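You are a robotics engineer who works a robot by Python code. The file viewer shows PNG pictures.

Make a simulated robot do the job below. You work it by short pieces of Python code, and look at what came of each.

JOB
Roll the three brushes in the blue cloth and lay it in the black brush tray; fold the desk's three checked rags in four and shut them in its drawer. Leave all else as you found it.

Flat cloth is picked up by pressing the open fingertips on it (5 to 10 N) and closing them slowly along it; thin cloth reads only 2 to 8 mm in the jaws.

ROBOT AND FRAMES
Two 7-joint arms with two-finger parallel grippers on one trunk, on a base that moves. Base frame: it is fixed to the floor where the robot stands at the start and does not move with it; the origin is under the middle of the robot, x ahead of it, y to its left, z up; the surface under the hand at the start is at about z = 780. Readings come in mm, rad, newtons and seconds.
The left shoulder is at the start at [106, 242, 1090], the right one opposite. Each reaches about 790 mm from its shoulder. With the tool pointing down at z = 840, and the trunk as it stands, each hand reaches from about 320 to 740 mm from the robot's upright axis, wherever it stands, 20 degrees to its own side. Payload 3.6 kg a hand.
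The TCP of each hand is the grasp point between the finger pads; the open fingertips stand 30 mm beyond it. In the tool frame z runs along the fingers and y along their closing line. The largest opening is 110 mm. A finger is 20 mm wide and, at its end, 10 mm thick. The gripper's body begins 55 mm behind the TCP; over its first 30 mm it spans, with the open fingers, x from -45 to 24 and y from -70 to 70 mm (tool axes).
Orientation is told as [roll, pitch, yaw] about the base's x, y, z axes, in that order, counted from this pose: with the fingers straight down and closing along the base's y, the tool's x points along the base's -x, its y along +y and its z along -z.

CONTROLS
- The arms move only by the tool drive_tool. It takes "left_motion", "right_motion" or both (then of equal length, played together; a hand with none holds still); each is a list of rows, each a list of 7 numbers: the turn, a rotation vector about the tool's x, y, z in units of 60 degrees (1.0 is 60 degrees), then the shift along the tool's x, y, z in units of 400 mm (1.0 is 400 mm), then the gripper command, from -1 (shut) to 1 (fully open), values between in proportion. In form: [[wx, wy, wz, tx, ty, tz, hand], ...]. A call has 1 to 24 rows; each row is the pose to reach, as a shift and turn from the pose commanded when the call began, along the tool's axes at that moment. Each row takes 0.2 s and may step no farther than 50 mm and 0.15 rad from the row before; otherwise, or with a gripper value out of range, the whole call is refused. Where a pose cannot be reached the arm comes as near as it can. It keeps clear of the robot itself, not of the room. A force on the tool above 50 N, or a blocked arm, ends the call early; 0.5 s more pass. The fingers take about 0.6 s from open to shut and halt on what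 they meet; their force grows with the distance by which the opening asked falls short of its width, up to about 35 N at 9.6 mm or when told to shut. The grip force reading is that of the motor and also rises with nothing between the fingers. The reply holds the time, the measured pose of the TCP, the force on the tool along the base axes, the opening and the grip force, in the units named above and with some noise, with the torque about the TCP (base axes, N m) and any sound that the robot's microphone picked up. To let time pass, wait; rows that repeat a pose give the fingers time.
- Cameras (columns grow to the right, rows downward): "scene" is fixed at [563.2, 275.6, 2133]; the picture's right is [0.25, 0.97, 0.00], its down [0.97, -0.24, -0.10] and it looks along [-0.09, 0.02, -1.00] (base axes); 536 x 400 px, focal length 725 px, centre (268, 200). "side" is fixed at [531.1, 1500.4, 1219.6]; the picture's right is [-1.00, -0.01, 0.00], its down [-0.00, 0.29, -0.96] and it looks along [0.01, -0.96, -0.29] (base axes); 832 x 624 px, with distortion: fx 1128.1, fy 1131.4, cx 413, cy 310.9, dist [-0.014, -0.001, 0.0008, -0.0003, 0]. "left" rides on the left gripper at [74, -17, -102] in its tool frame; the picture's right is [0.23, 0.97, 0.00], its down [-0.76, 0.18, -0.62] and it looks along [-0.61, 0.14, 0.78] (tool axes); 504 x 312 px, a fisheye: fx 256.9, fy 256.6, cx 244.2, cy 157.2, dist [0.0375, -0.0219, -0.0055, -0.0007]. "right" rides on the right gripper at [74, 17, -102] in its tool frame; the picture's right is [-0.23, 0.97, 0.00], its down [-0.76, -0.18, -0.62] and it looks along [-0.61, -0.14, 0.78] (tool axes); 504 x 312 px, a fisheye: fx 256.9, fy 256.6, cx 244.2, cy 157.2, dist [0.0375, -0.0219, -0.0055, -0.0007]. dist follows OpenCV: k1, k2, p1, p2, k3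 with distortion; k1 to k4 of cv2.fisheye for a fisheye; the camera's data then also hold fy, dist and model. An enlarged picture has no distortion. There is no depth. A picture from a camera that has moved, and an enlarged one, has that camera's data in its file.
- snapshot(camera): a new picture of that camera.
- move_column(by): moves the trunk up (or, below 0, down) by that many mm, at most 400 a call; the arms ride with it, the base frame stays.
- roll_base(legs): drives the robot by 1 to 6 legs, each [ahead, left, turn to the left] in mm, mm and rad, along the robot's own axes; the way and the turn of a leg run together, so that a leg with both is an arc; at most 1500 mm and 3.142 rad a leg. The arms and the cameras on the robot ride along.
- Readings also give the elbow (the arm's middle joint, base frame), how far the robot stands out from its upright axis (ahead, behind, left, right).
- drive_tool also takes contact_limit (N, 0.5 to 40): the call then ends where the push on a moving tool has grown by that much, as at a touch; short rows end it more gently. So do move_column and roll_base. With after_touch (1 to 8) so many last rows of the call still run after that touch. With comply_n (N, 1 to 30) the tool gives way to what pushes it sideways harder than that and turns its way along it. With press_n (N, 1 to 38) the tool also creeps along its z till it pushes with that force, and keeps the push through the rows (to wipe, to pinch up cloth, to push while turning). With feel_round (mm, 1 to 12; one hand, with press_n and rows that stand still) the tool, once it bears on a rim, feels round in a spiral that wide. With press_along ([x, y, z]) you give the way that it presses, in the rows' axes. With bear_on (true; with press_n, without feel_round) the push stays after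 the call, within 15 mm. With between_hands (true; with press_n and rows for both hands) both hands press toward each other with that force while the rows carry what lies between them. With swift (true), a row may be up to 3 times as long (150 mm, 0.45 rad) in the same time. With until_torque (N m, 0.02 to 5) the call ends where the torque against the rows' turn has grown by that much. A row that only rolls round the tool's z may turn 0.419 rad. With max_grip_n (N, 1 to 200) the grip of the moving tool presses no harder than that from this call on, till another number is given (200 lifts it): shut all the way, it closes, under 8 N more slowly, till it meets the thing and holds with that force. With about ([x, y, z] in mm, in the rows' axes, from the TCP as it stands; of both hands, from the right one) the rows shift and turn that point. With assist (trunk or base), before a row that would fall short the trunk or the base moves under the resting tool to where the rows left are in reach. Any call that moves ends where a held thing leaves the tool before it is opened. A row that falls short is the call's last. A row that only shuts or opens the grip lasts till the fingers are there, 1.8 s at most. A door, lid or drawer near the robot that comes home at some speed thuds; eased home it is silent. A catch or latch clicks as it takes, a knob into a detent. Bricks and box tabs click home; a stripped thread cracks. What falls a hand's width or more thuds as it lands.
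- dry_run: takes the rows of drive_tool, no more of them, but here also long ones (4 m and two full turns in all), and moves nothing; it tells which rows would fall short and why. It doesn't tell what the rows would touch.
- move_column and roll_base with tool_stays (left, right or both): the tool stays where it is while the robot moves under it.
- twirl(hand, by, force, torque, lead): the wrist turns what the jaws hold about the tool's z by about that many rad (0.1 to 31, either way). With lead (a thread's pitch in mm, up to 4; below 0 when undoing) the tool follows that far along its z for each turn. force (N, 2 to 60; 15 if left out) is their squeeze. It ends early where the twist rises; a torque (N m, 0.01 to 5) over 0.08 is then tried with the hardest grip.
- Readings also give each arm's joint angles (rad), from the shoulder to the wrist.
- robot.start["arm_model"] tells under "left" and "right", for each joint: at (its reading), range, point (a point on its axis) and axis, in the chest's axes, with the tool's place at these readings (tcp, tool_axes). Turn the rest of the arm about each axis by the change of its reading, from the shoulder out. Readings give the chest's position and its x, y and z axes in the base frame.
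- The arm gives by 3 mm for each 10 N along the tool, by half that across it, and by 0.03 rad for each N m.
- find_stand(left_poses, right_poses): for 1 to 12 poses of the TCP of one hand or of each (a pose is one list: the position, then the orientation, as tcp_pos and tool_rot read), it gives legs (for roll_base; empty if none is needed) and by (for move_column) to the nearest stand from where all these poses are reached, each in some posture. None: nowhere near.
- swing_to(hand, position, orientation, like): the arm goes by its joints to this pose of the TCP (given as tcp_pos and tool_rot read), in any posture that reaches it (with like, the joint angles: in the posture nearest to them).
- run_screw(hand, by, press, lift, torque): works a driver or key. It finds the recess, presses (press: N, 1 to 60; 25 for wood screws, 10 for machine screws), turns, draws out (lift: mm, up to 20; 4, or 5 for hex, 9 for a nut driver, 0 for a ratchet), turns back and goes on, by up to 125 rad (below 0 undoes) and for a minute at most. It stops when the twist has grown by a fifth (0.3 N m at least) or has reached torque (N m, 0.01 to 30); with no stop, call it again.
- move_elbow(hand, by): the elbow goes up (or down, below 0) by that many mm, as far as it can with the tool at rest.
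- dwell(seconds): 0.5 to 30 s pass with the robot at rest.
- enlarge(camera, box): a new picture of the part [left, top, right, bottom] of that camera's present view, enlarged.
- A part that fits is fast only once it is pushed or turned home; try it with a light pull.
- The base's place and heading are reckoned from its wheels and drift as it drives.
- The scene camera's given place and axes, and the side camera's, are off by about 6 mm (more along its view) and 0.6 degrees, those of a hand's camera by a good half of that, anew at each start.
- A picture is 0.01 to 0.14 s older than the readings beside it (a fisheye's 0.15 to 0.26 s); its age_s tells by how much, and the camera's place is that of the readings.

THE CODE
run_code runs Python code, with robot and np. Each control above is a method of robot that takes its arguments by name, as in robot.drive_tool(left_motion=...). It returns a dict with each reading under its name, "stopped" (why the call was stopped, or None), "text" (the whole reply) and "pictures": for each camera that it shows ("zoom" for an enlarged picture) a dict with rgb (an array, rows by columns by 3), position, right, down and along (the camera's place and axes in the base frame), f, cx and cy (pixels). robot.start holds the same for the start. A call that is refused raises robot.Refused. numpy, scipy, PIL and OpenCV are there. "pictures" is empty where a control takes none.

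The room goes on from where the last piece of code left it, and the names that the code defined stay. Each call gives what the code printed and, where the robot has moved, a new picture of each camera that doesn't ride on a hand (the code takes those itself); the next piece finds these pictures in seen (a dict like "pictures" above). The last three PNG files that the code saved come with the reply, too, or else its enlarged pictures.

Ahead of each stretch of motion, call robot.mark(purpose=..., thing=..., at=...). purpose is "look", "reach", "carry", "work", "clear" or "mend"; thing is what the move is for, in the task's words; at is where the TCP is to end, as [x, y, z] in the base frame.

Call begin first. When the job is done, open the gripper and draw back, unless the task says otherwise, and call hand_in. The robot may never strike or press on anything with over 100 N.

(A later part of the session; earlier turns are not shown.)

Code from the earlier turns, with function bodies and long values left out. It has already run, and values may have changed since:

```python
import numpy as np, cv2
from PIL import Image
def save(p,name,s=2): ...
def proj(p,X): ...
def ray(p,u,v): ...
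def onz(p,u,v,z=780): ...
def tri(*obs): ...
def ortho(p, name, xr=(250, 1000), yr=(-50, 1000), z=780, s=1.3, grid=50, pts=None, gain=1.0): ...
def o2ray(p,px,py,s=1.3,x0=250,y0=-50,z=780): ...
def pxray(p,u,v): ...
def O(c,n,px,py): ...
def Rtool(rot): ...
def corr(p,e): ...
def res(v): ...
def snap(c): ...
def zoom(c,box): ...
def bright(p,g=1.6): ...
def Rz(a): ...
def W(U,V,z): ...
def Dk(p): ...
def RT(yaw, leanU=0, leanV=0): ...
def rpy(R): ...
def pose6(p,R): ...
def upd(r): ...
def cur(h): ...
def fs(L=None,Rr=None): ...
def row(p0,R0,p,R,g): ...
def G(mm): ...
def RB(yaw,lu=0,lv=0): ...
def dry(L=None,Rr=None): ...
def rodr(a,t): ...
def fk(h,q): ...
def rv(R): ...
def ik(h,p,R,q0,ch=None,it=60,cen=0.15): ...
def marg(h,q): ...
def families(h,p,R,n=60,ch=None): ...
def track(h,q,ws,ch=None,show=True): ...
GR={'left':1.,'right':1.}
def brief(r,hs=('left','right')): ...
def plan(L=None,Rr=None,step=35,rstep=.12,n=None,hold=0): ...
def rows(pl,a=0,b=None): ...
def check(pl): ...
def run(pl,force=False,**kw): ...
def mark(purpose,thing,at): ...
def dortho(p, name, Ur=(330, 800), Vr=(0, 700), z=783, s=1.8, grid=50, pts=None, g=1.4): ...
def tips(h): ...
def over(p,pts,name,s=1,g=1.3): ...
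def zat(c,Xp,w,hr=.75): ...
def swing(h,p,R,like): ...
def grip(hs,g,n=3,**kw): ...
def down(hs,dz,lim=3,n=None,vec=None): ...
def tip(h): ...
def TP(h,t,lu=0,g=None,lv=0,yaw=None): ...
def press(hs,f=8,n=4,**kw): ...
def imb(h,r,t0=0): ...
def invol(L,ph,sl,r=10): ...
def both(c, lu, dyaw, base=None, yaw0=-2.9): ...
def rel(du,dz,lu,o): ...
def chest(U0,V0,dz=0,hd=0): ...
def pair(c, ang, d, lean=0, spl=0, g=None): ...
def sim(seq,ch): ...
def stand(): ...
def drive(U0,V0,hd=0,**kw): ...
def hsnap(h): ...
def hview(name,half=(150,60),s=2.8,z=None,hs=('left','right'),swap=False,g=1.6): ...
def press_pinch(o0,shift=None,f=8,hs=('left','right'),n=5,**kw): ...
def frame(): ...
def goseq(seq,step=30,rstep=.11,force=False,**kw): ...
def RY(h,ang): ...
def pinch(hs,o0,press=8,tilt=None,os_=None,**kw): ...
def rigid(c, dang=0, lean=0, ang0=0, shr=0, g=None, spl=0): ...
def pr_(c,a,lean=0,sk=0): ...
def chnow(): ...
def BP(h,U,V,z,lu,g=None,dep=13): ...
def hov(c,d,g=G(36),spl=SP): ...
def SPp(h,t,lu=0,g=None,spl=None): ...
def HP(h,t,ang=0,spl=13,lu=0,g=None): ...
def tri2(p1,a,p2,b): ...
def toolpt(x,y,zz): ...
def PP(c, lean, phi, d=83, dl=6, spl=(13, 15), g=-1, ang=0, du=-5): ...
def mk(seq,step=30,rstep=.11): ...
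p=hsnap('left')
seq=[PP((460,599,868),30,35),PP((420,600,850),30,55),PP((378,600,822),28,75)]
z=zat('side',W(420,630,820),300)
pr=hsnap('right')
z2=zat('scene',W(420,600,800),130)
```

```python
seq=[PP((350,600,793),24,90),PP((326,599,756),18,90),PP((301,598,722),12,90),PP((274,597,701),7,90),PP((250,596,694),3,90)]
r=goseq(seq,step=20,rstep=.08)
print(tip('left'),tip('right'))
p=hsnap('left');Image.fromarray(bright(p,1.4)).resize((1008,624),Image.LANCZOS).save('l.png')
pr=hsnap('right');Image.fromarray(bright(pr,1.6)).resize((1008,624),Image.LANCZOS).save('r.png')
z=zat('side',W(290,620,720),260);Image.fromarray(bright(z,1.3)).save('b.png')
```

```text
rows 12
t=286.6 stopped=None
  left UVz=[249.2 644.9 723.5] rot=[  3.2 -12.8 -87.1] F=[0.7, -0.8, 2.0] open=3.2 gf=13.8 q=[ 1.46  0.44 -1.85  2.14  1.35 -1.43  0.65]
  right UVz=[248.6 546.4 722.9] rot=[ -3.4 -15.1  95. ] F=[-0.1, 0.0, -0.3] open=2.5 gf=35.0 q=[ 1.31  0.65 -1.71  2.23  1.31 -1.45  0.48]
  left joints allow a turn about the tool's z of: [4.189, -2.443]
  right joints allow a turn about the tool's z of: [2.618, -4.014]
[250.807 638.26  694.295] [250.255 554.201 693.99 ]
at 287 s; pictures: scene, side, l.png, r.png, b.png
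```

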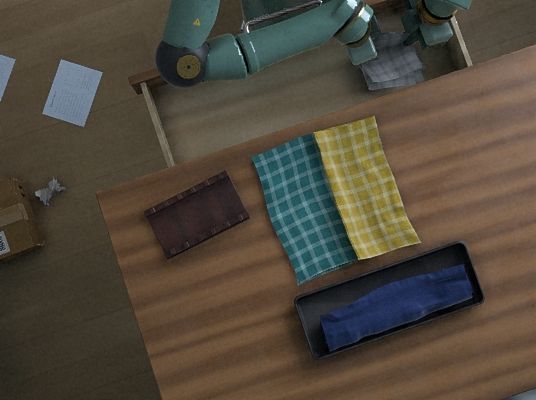

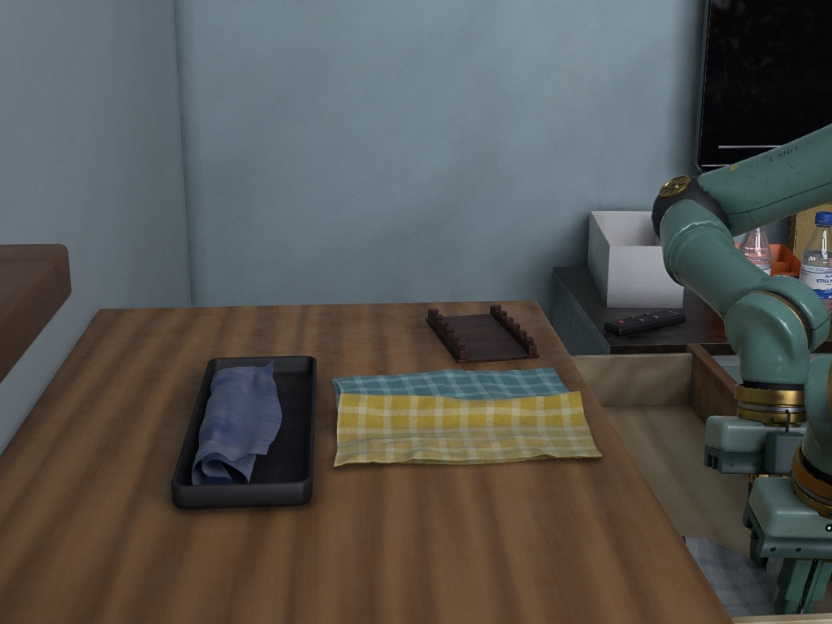

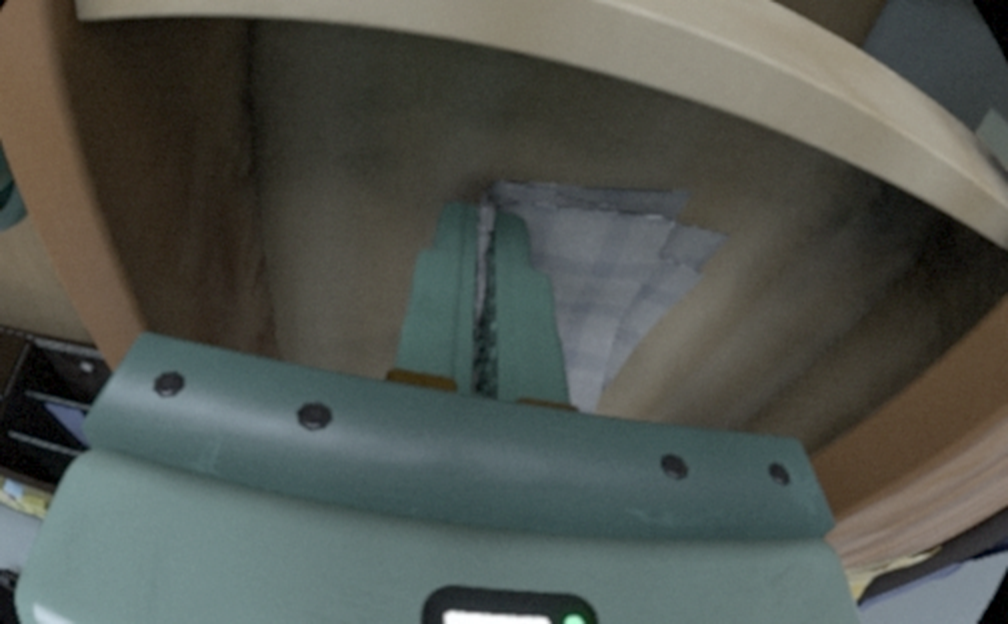

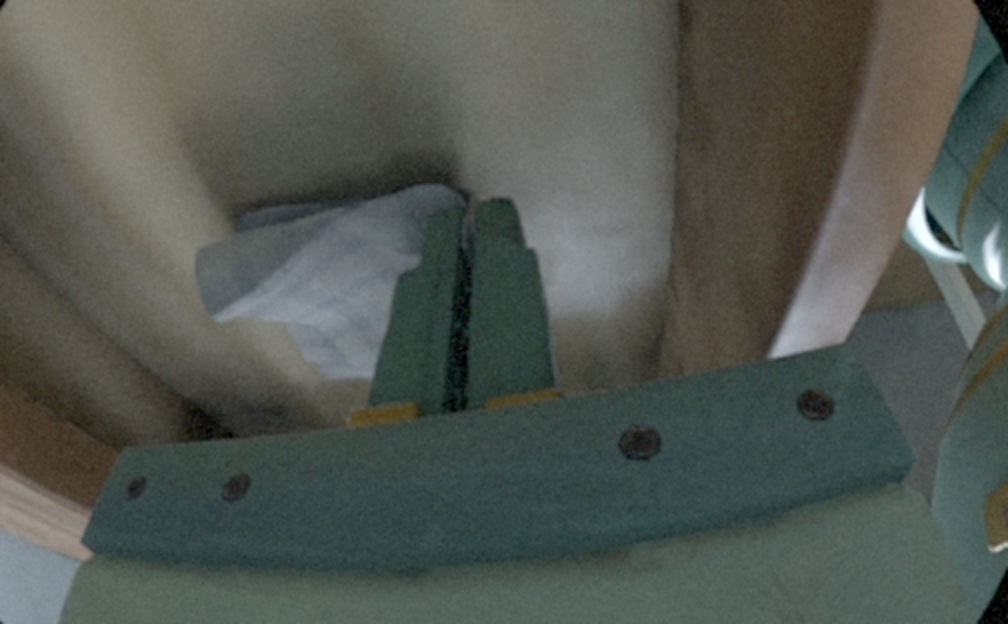

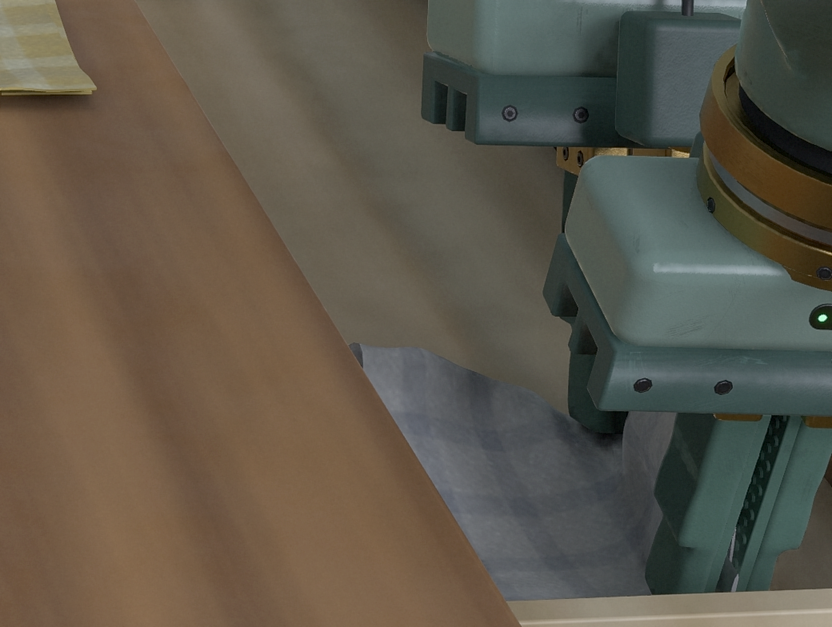

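```python
mark('clear','white checked rag',W(250,596,830))
seq=[PP((243,596,696),2,90,g=G(16)),PP((234,596,698),0,90,g=G(30)),PP((226,596,712),0,90,g=G(30)),PP((230,596,745),0,90,g=G(30)),PP((255,596,800),0,90,g=G(40))]
r=goseq(seq,step=14,rstep=.08)
print(tip('left'),tip('right'))
p=hsnap('left');Image.fromarray(bright(p,1.4)).resize((1008,624),Image.LANCZOS).save('l.png')
pr=hsnap('right');Image.fromarray(bright(pr,1.6)).resize((1008,624),Image.LANCZOS).save('r.png')
z2=zat('scene',W(290,596,690),120);Image.fromarray(bright(z2,1.6)).save('a.png')
```

```text
rows 12
t=289.6 stopped=None
  left UVz=[255.7 643.9 828.8] rot=[ -0.1 -12.9 -86.2] F=[0.1, -0.3, -0.3] open=39.2 gf=0.0 q=[ 1.72  0.45 -1.72  2.25  1.75 -1.5   0.69]
  right UVz=[254.9 546.6 828.3] rot=[  0.  -14.8  93.6] F=[-0.3, 0.1, -0.2] open=40.7 gf=0.0 q=[ 1.59  0.66 -1.61  2.35  1.74 -1.57  0.59]
  left joints allow a turn about the tool's z of: [3.665, -2.269]
  right joints allow a turn about the tool's z of: [2.443, -3.665]
[255.619 637.207 799.556] [254.907 554.285 799.293]
at 290 s; pictures: scene, side, l.png, r.png, a.png
```

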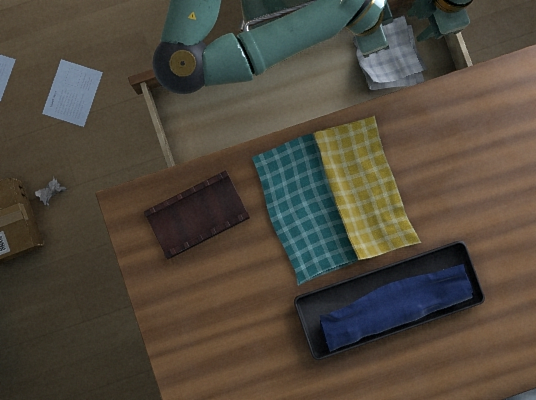

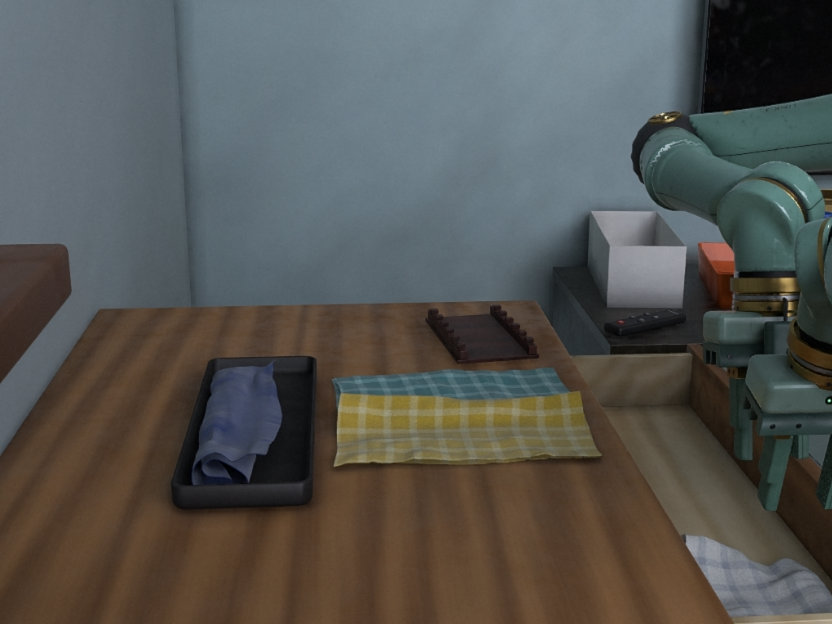

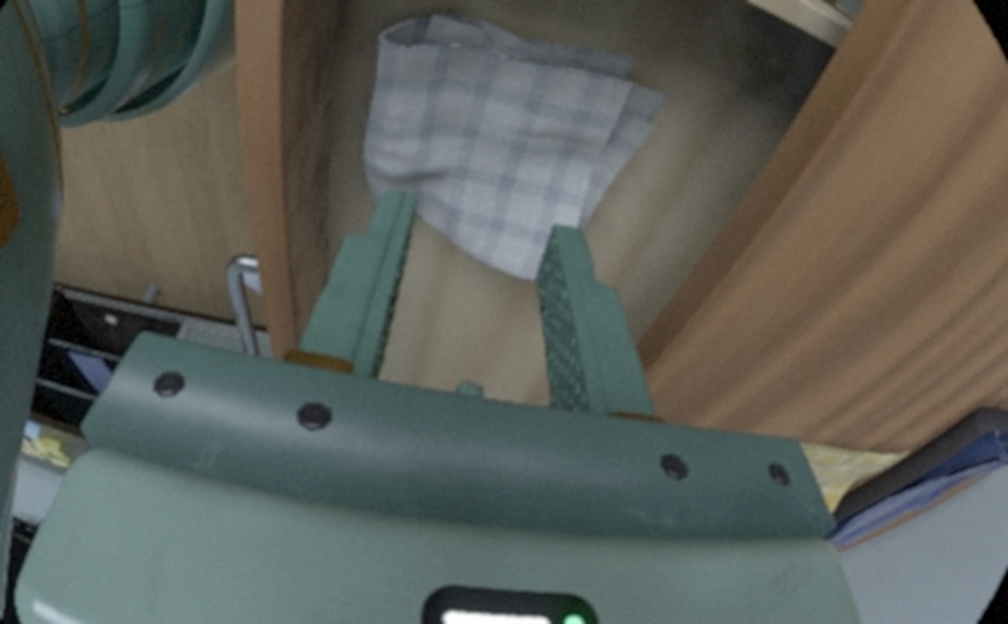

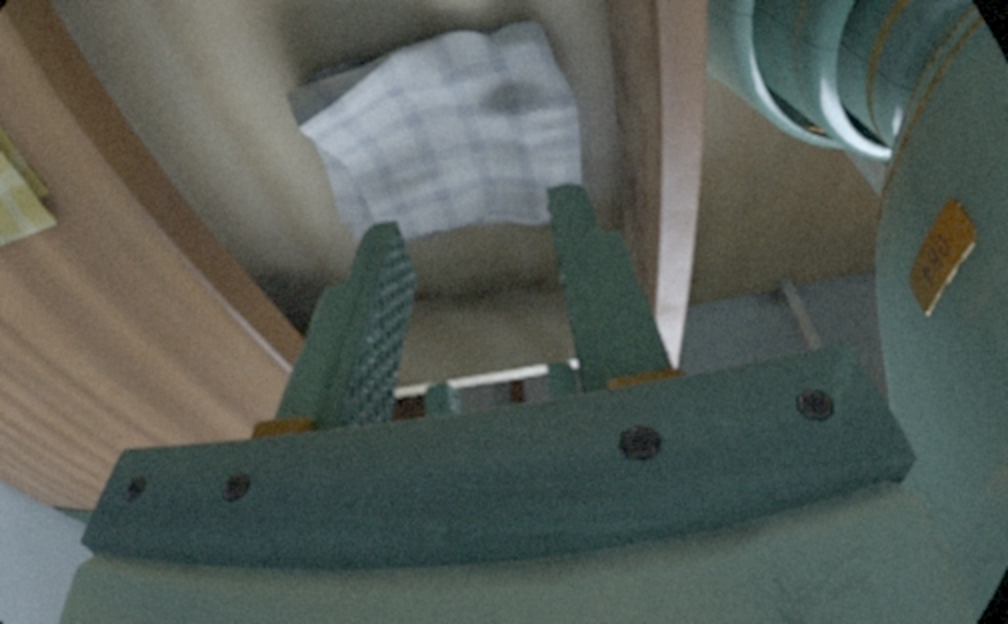

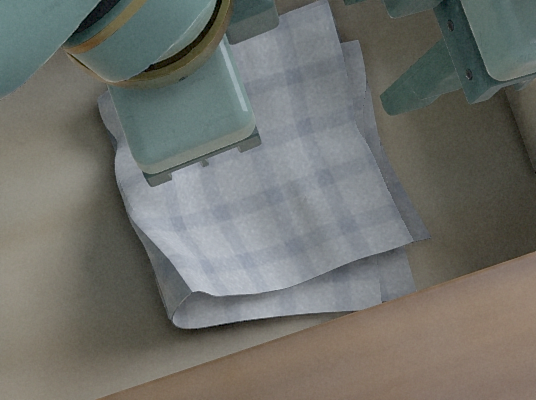

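```python
dortho(z2,'a.png',Ur=(180,390),Vr=(500,700),z=686,s=3,grid=25,g=1.6)
dortho(p,'b.png',Ur=(180,390),Vr=(500,700),z=686,s=3,grid=25,g=1.5)
z3=zat('scene',W(520,390,785),260)
dortho(z3,'c.png',Ur=(370,680),Vr=(240,540),z=785,s=2.8,grid=25,g=1.4)
```

```text
at 290 s; pictures: a.png, b.png, c.png
```

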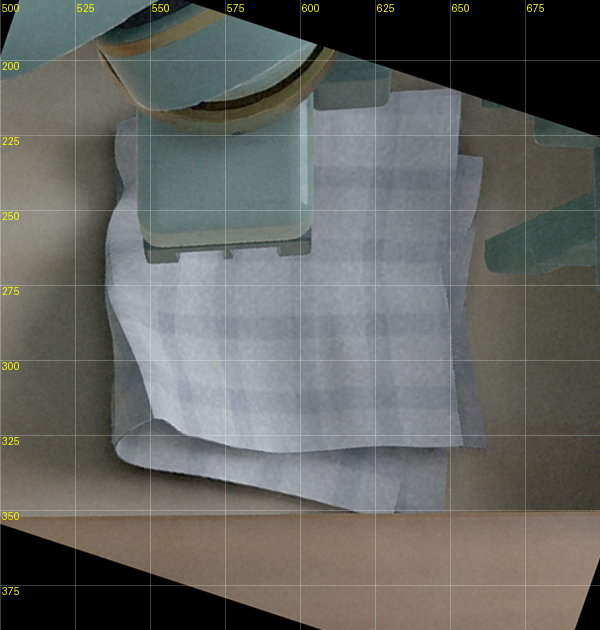

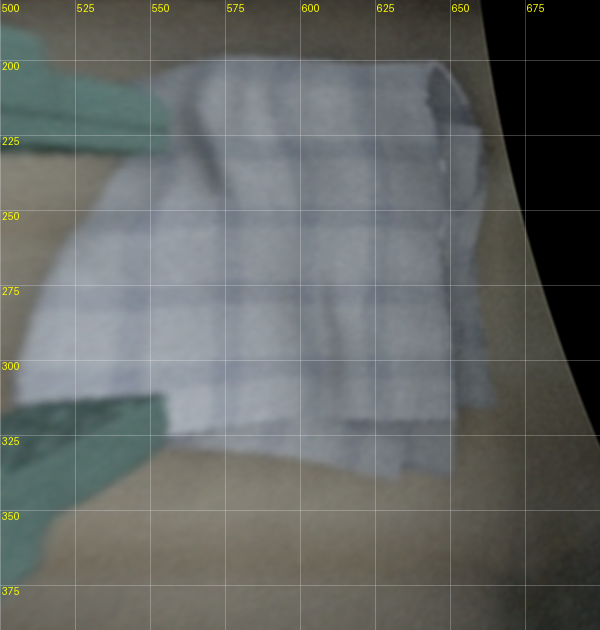

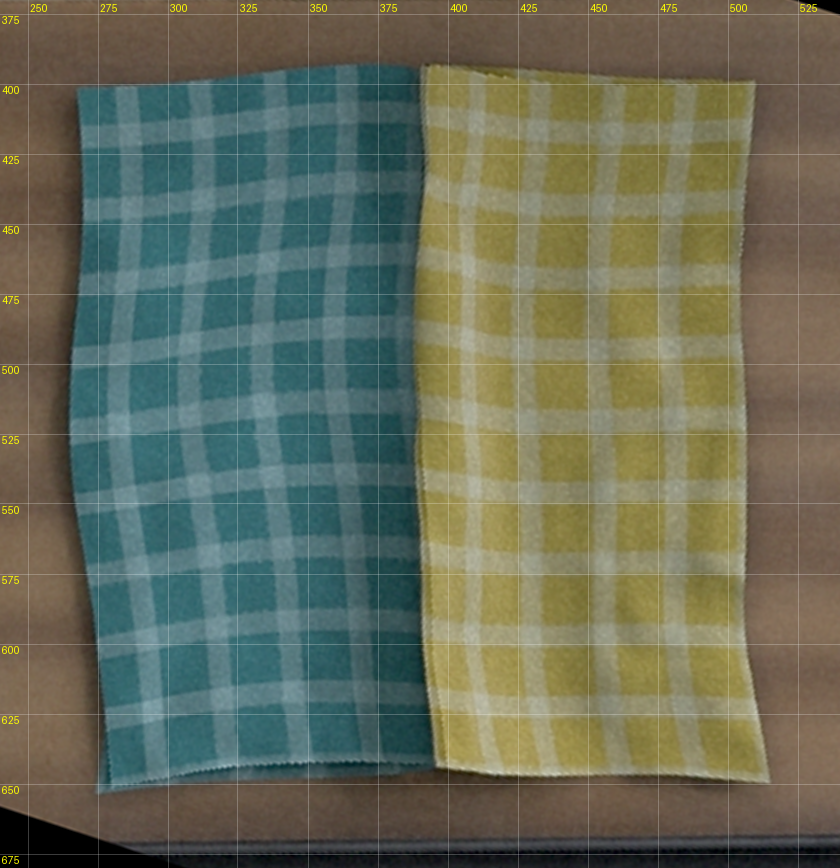

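```python
def shifted(seq,dV,dU=0):
    d=W(dU,dV,0);return [{h:(s[h][0]+d,s[h][1],s[h][2]) for h in s} for s in seq]
def lay(V0,V1,**k): return [PP((500,V0,899),18,10,**k),PP((460,V0,868),30,35,**k),PP((378,V1,822),28,75,**k),PP((350,V1,793),24,90,**k),PP((301,V1,722),12,90,**k),PP((250,V1,694),3,90,**k),PP((226,V1,712),0,90,**k),PP((255,V1,800),0,90,**k)]
for V0 in (420,395,370):
    dV=622.9-V0
    y=[PP((400,460,850),0,0),dict(left=HP('left',[520,500,784],0,25),right=HP('right',[520,385,830],0,8))]+lay(480,450)
    t=[PP((400,330,850),0,0),dict(left=HP('left',[520,390,830],0,8),right=HP('right',[520,270,784],0,25))]+lay(320,310)
    for nm,s in(('y',y),('t',t)):
        pl=mk(shifted(s,dV),step=70,rstep=.3);print(V0,nm,len(pl['left']),check(pl)[:300])
z=zat('side',W(520,505,785),300,.4);Image.fromarray(bright(z,1.3)).save('a.png')
z=zat('side',W(520,505,785),140,.5);Image.fromarray(bright(z,1.3)).save('b.png')
z3=zat('scene',W(520,490,785),90);dortho(z3,'c.png',Ur=(460,580),Vr=(450,540),z=785,s=6,grid=25,g=1.4)
```

```text
420 y 26 every row is in reach
420 t 28 every row is in reach
395 y 28 every row is in reach
395 t 28 every row is in reach
370 y 29 every row is in reach
370 t 28 every row is in reach
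at 290 s; pictures: scene, side, a.png, b.png, c.png
```

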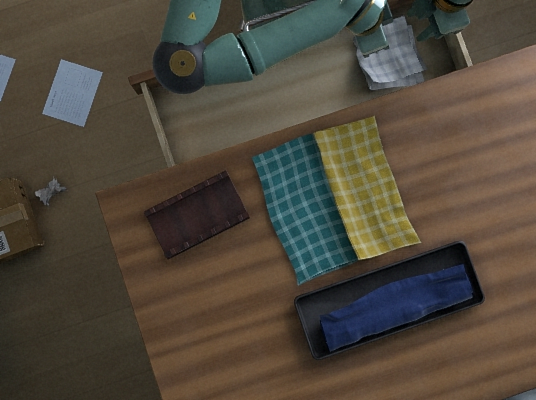

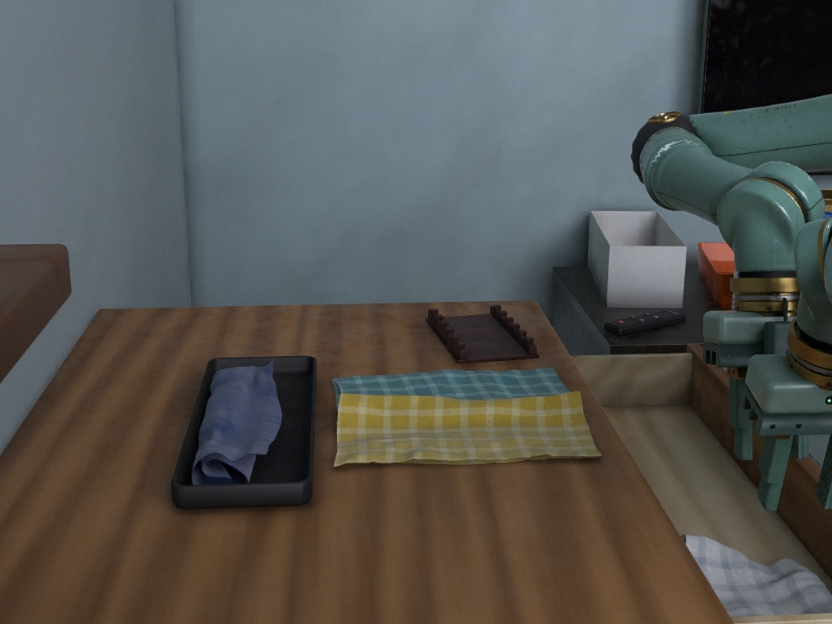

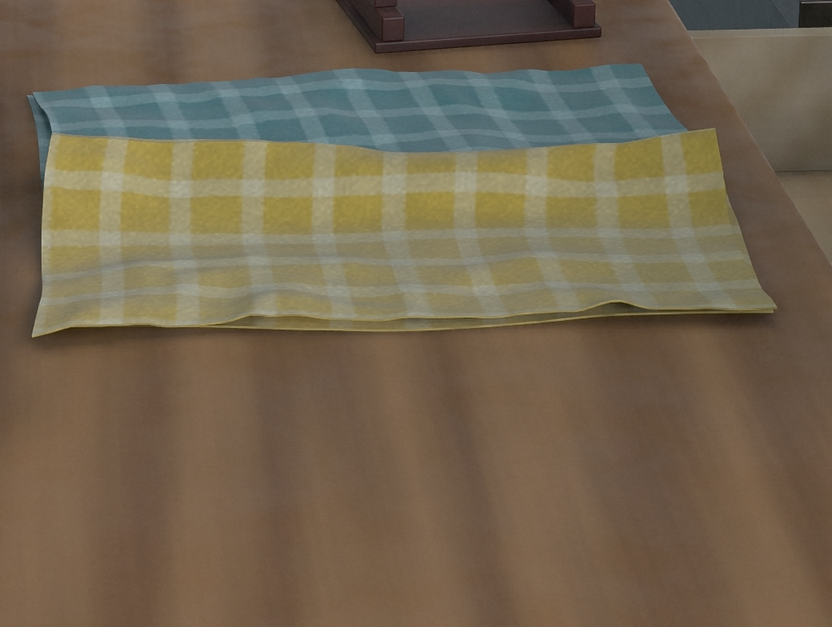

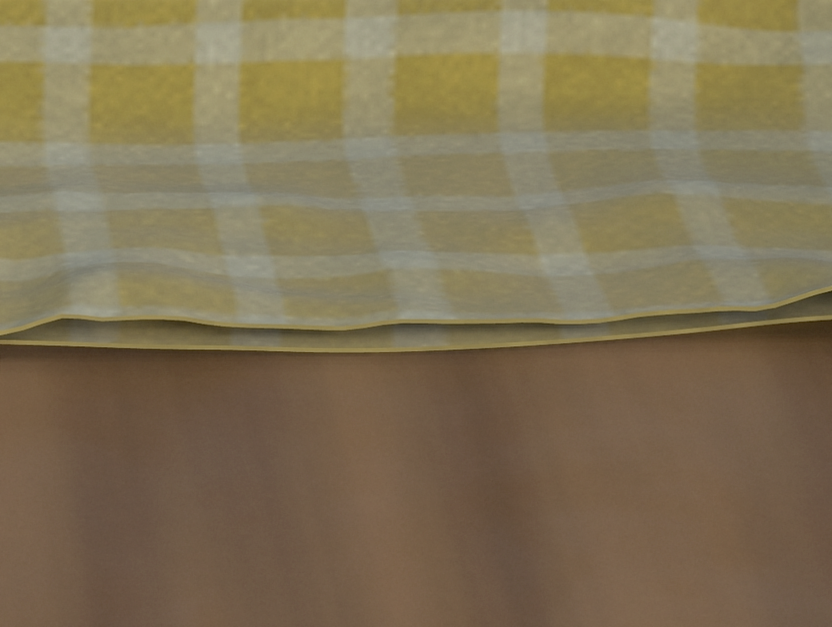

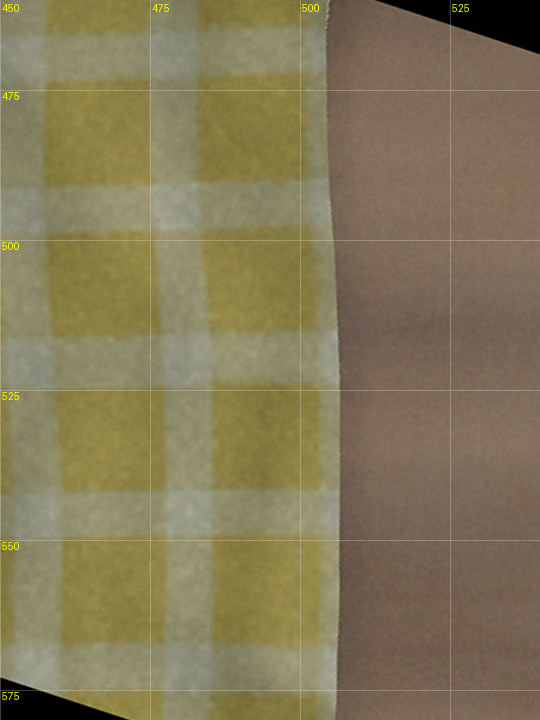

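```python
mark('reach','yellow checked rag',W(520,495,830))
r=drive(-107,397)
print(tip('left'),tip('right'))
z2=zat('scene',W(290,596,690),120);dortho(z2,'a.png',Ur=(180,390),Vr=(500,700),z=686,s=3,grid=25,g=1.6)
```

```text
t=291.7 stopped=None
  left UVz=[256.2 415.7 828.3] rot=[ -0.1 -12.9 -86.2] F=[0.2, -0.4, -0.3] open=39.2 gf=0.1 q=[ 1.72  0.45 -1.72  2.25  1.75 -1.5   0.69]
  right UVz=[254.8 318.8 828.5] rot=[  0.  -14.9  93.5] F=[-0.4, -0.4, -0.4] open=40.7 gf=0.0 q=[ 1.59  0.66 -1.61  2.35  1.74 -1.57  0.59]
stand [-108.2  393.9   -0.3]
[256.101 409.046 799.056] [254.827 326.522 799.508]
at 292 s; pictures: scene, side, a.png
```

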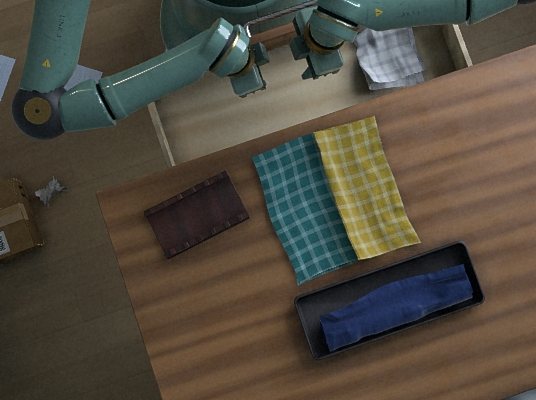

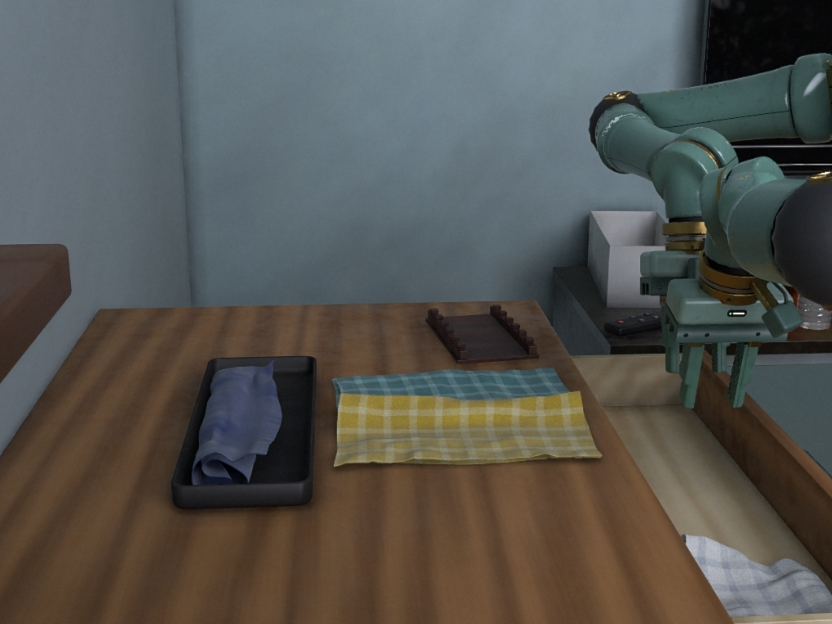

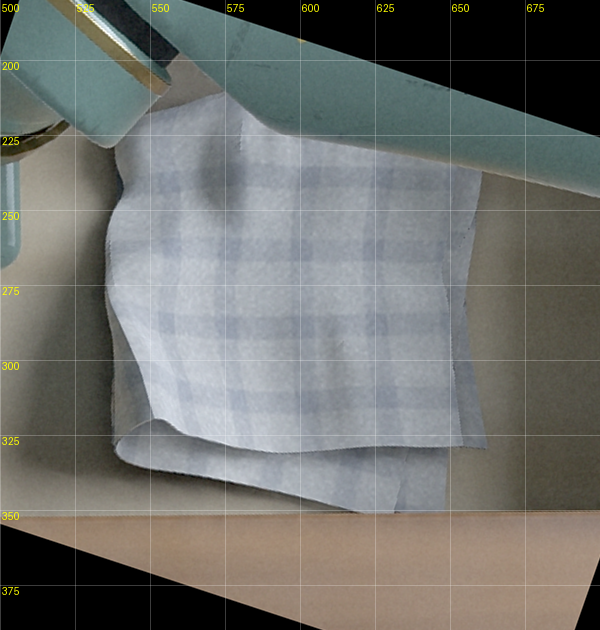

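```python
mark('reach','yellow checked rag',W(517,505,830))
seq=[dict(left=HP('left',[340,440,835],0,13,0,G(46)),right=HP('right',[340,362,838],0,17,0,G(44))),
     dict(left=HP('left',[470,492,828],0,14,0,G(50)),right=HP('right',[472,420,832],0,21,0,G(44))),
     dict(left=HP('left',[517,506,800],0,14,0,G(50)),right=HP('right',[521,438,806],0,22,0,G(44)))]
r=goseq(seq,step=38,rstep=.1)
print(tip('left'),tip('right'))
hview('a.png',half=(140,75),s=3,z=784)
z=zat('side',W(520,505,795),200);Image.fromarray(bright(z,1.2)).save('b.png')
zl=zoom('left',[150,30,350,180]);Image.fromarray(bright(zl,1.2)).save('c.png')
```

```text
rows 11
t=294.4 stopped=None
  left UVz=[516.5 513.7 829. ] rot=[  0.1 -13.9 -86.4] F=[0.4, -0.7, -0.2] open=49.3 gf=0.1 q=[ 1.66  0.46 -1.51  1.26  2.08 -1.6  -0.32]
  right UVz=[520.6 426.9 833.7] rot=[ -0.1 -21.8  94.1] F=[-0.3, -0.2, -0.4] open=43.6 gf=0.0 q=[ 1.59  0.06 -1.36  0.95  1.98 -1.55 -0.3 ]
  left joints allow a turn about the tool's z of: [2.793, -3.84]
  right joints allow a turn about the tool's z of: [3.665, -2.618]
[516.555 506.439 799.881] [520.665 438.033 805.851]
at 294 s; pictures: scene, side, a.png, b.png, c.png
```

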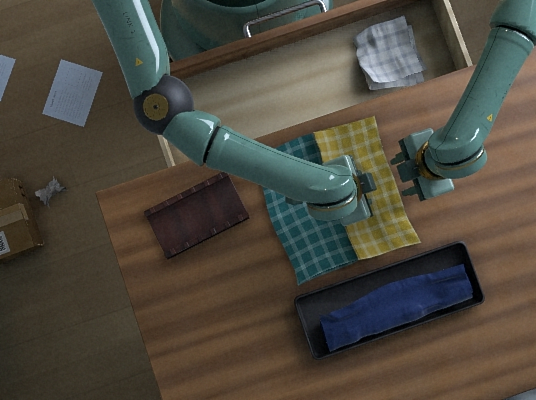

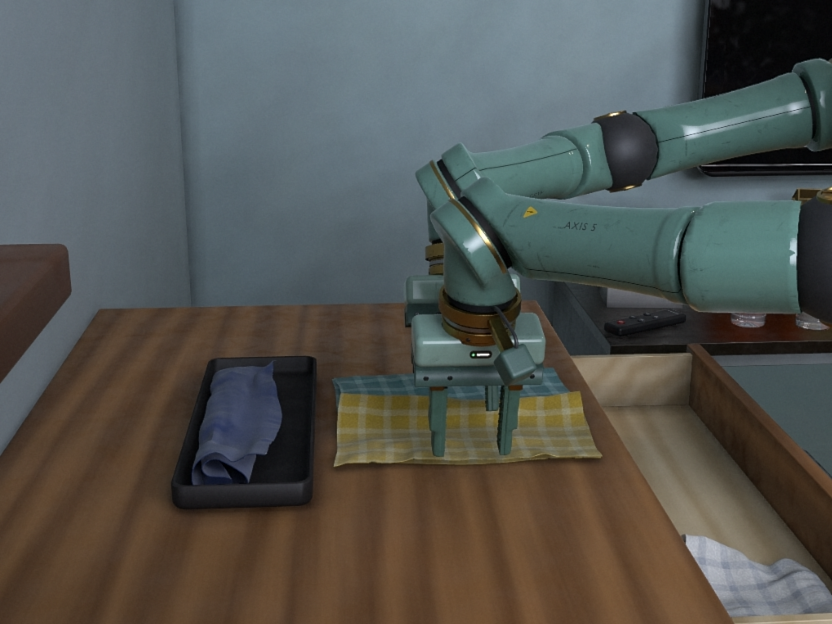

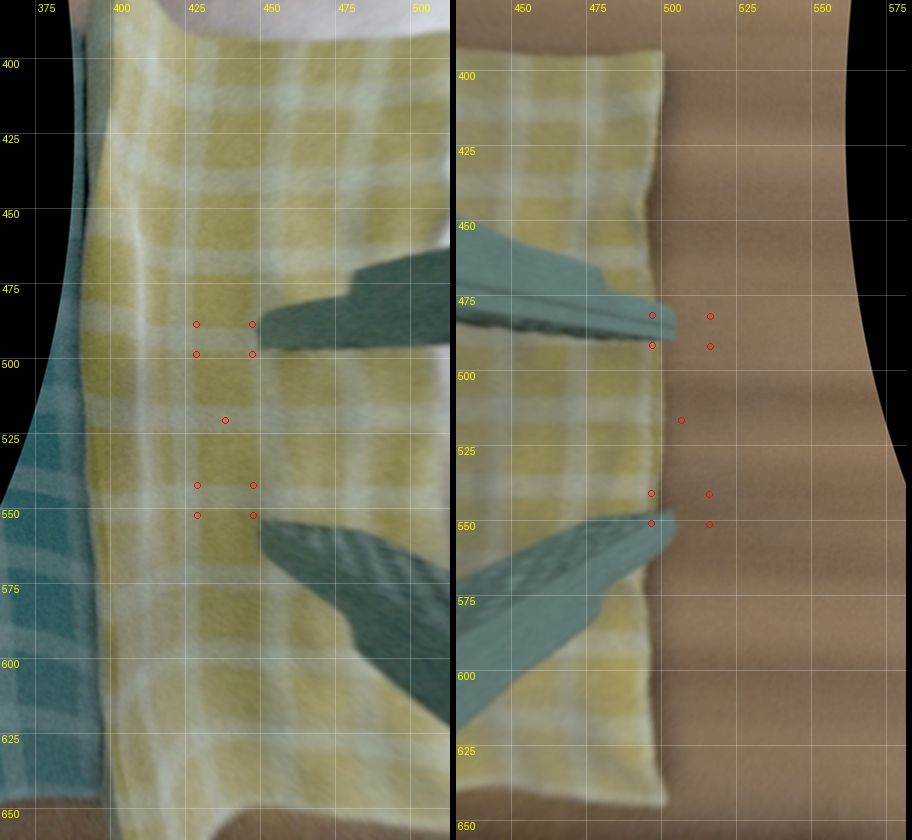

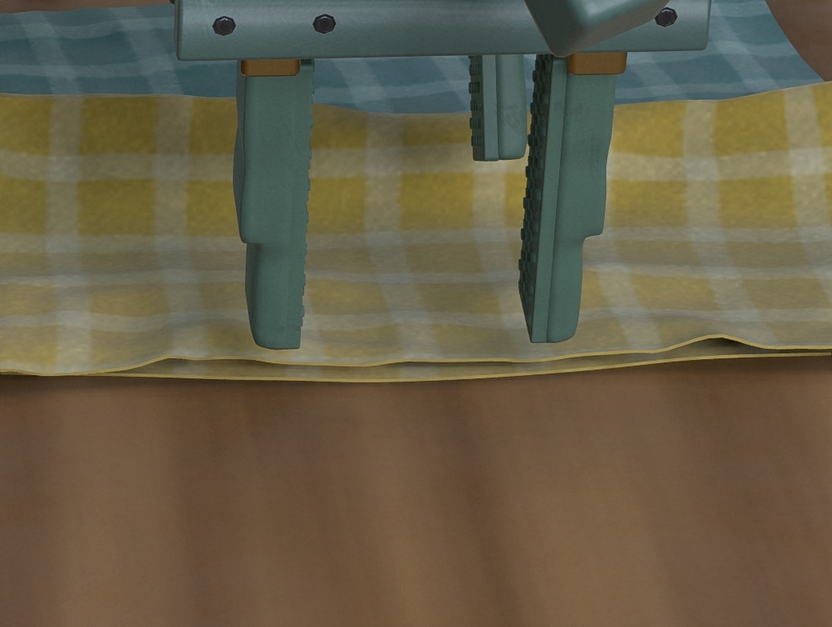

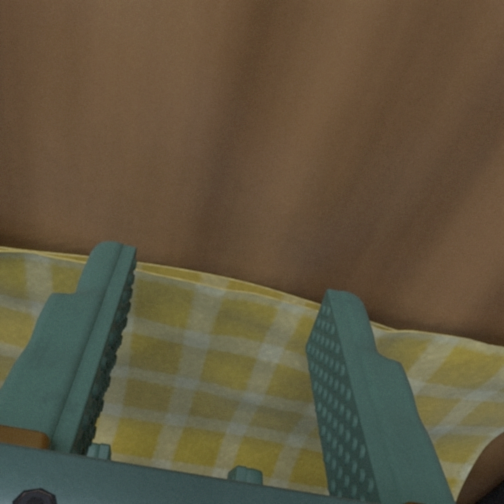

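```python
mark('work','yellow checked rag',W(521,416,815))
seq=[dict(left=HP('left',[518,498,795],0,14,0,G(50)),right=HP('right',[521,439,788],0,22,0,G(44)))]
r=goseq(seq,step=8,rstep=.1)
p0,R0=cur('right')
rws=[row(p0,R0,p0+W(0,-d,-1.0),R0,G(44)) for d in (0,0,3,6,9,12)]
r=upd(robot.drive_tool(right_motion=rws,press_n=3.5,press_along=list(R0.T@np.array([0,0,-1.]))));brief(r,['right'])
print(tip('left'),tip('right'))
hview('a.png',half=(140,75),s=3,z=784)
z=zat('side',W(520,505,795),200);Image.fromarray(bright(z,1.2)).save('b.png')
zl=zoom('left',[150,30,350,180]);Image.fromarray(bright(zl,1.2)).save('c.png')
```

```text
rows 4
t=296.2 stopped=None
  left UVz=[518.8 505.1 824.6] rot=[  0.1 -13.9 -85.9] F=[0.3, -0.2, 0.0] open=49.3 gf=0.1 q=[ 1.65  0.44 -1.51  1.24  2.06 -1.58 -0.32]
  right UVz=[521.  427.9 816.1] rot=[  0.4 -22.   93.9] F=[-0.2, 0.3, -0.6] open=43.6 gf=0.1 q=[ 1.56  0.05 -1.36  0.91  1.96 -1.52 -0.34]
  left joints allow a turn about the tool's z of: [2.793, -3.84]
  right joints allow a turn about the tool's z of: [3.665, -2.618]
t=297.9 stopped=None
  right UVz=[520.6 417.2 813.1] rot=[  0.3 -22.2  93.9] F=[-0.8, 1.0, 4.8] open=43.6 gf=0.0 q=[ 1.55  0.08 -1.36  0.95  1.96 -1.52 -0.34]
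  right joints allow a turn about the tool's z of: [3.665, -2.618]
[518.586 498.088 795.682] [520.427 428.481 785.319]
at 298 s; pictures: scene, side, a.png, b.png, c.png
```

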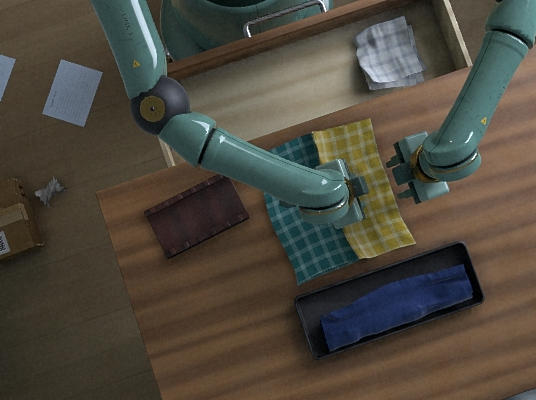

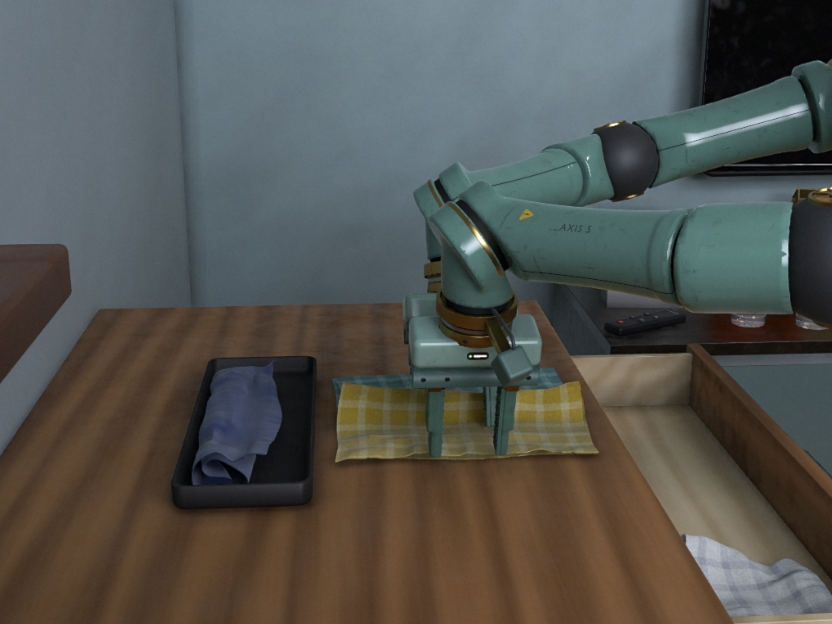

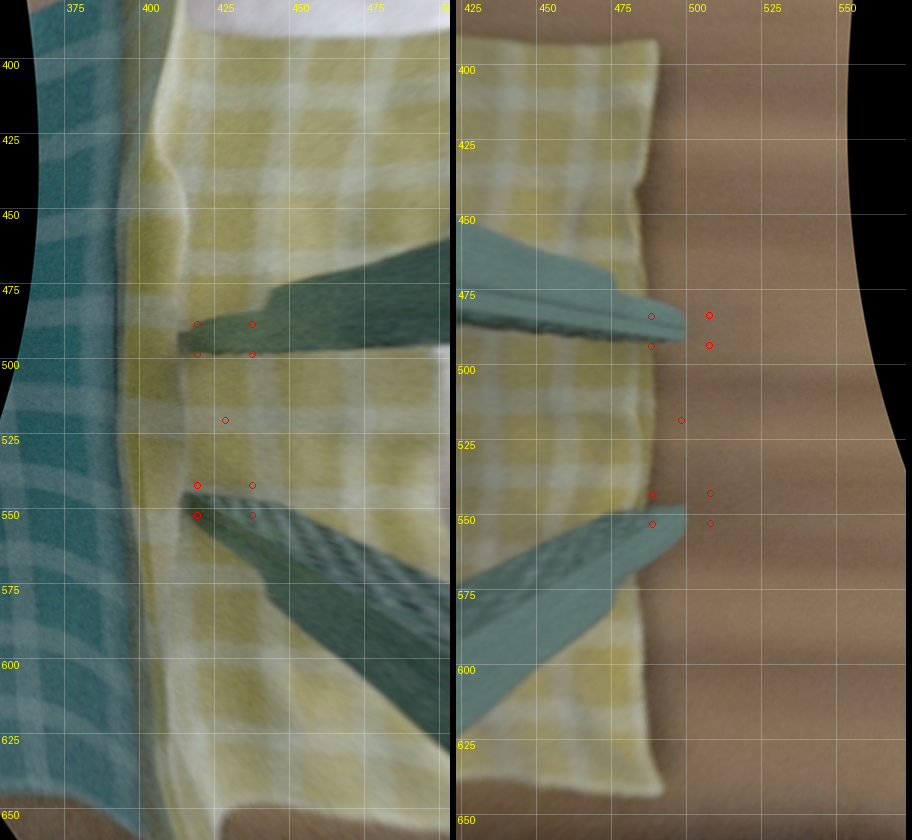

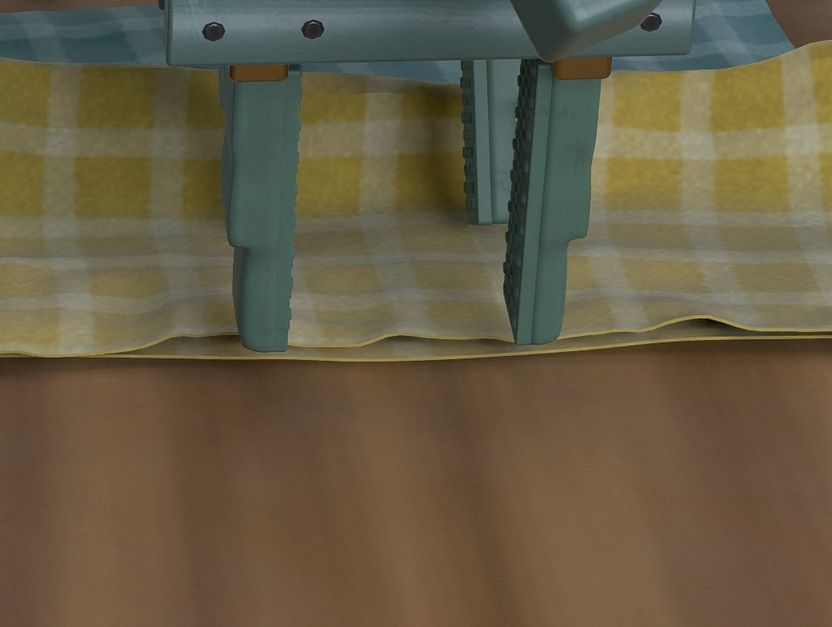

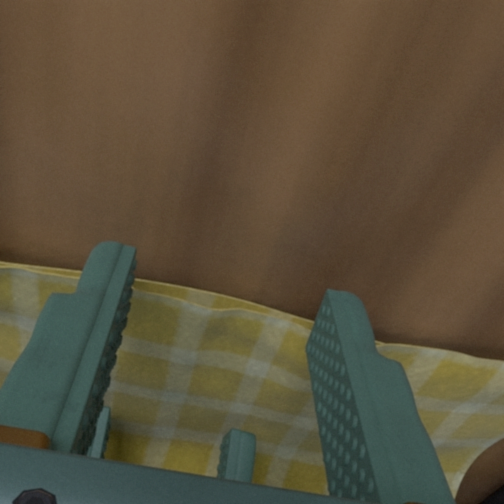

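```python
mark('work','yellow checked rag',W(521,460,815))
p0,R0=cur('right');pl0,Rl0=cur('left')
ds=(4,11,20,29,37,43,46)
rws=[row(p0,R0,p0+W(0,d,0),R0,G(44)) for d in ds]
lws=[row(pl0,Rl0,pl0+W(0,d,0),Rl0,G(50)) for d in ds]
# plain rows: the right keeps its present light press, the left keeps its distance
rws=[row(p0,R0,p0+W(0,d,-0.8),R0,G(44)) for d in ds]
r=upd(robot.drive_tool(right_motion=rws,left_motion=lws));brief(r,['left','right'])
print(tip('left'),tip('right'))
hview('a.png',half=(140,75),s=3,z=784)
z=zat('side',W(520,535,795),330);Image.fromarray(bright(z,1.2)).save('b.png')
```

```text
t=299.5 stopped=None
  left UVz=[518.6 551.4 824.3] rot=[  0.2 -13.9 -85.9] F=[0.0, -0.7, -0.1] open=49.3 gf=0.1 q=[ 1.64  0.54 -1.49  1.27  2.08 -1.6  -0.38]
  right UVz=[521.  461.6 812.9] rot=[  0.3 -22.   93.9] F=[-0.3, -2.0, 5.7] open=43.6 gf=0.0 q=[ 1.56 -0.08 -1.35  0.76  1.93 -1.52 -0.37]
  left joints allow a turn about the tool's z of: [2.793, -3.84]
  right joints allow a turn about the tool's z of: [3.491, -2.618]
[518.722 544.186 795.182] [520.853 472.872 785.085]
at 300 s; pictures: scene, side, a.png, b.png
```

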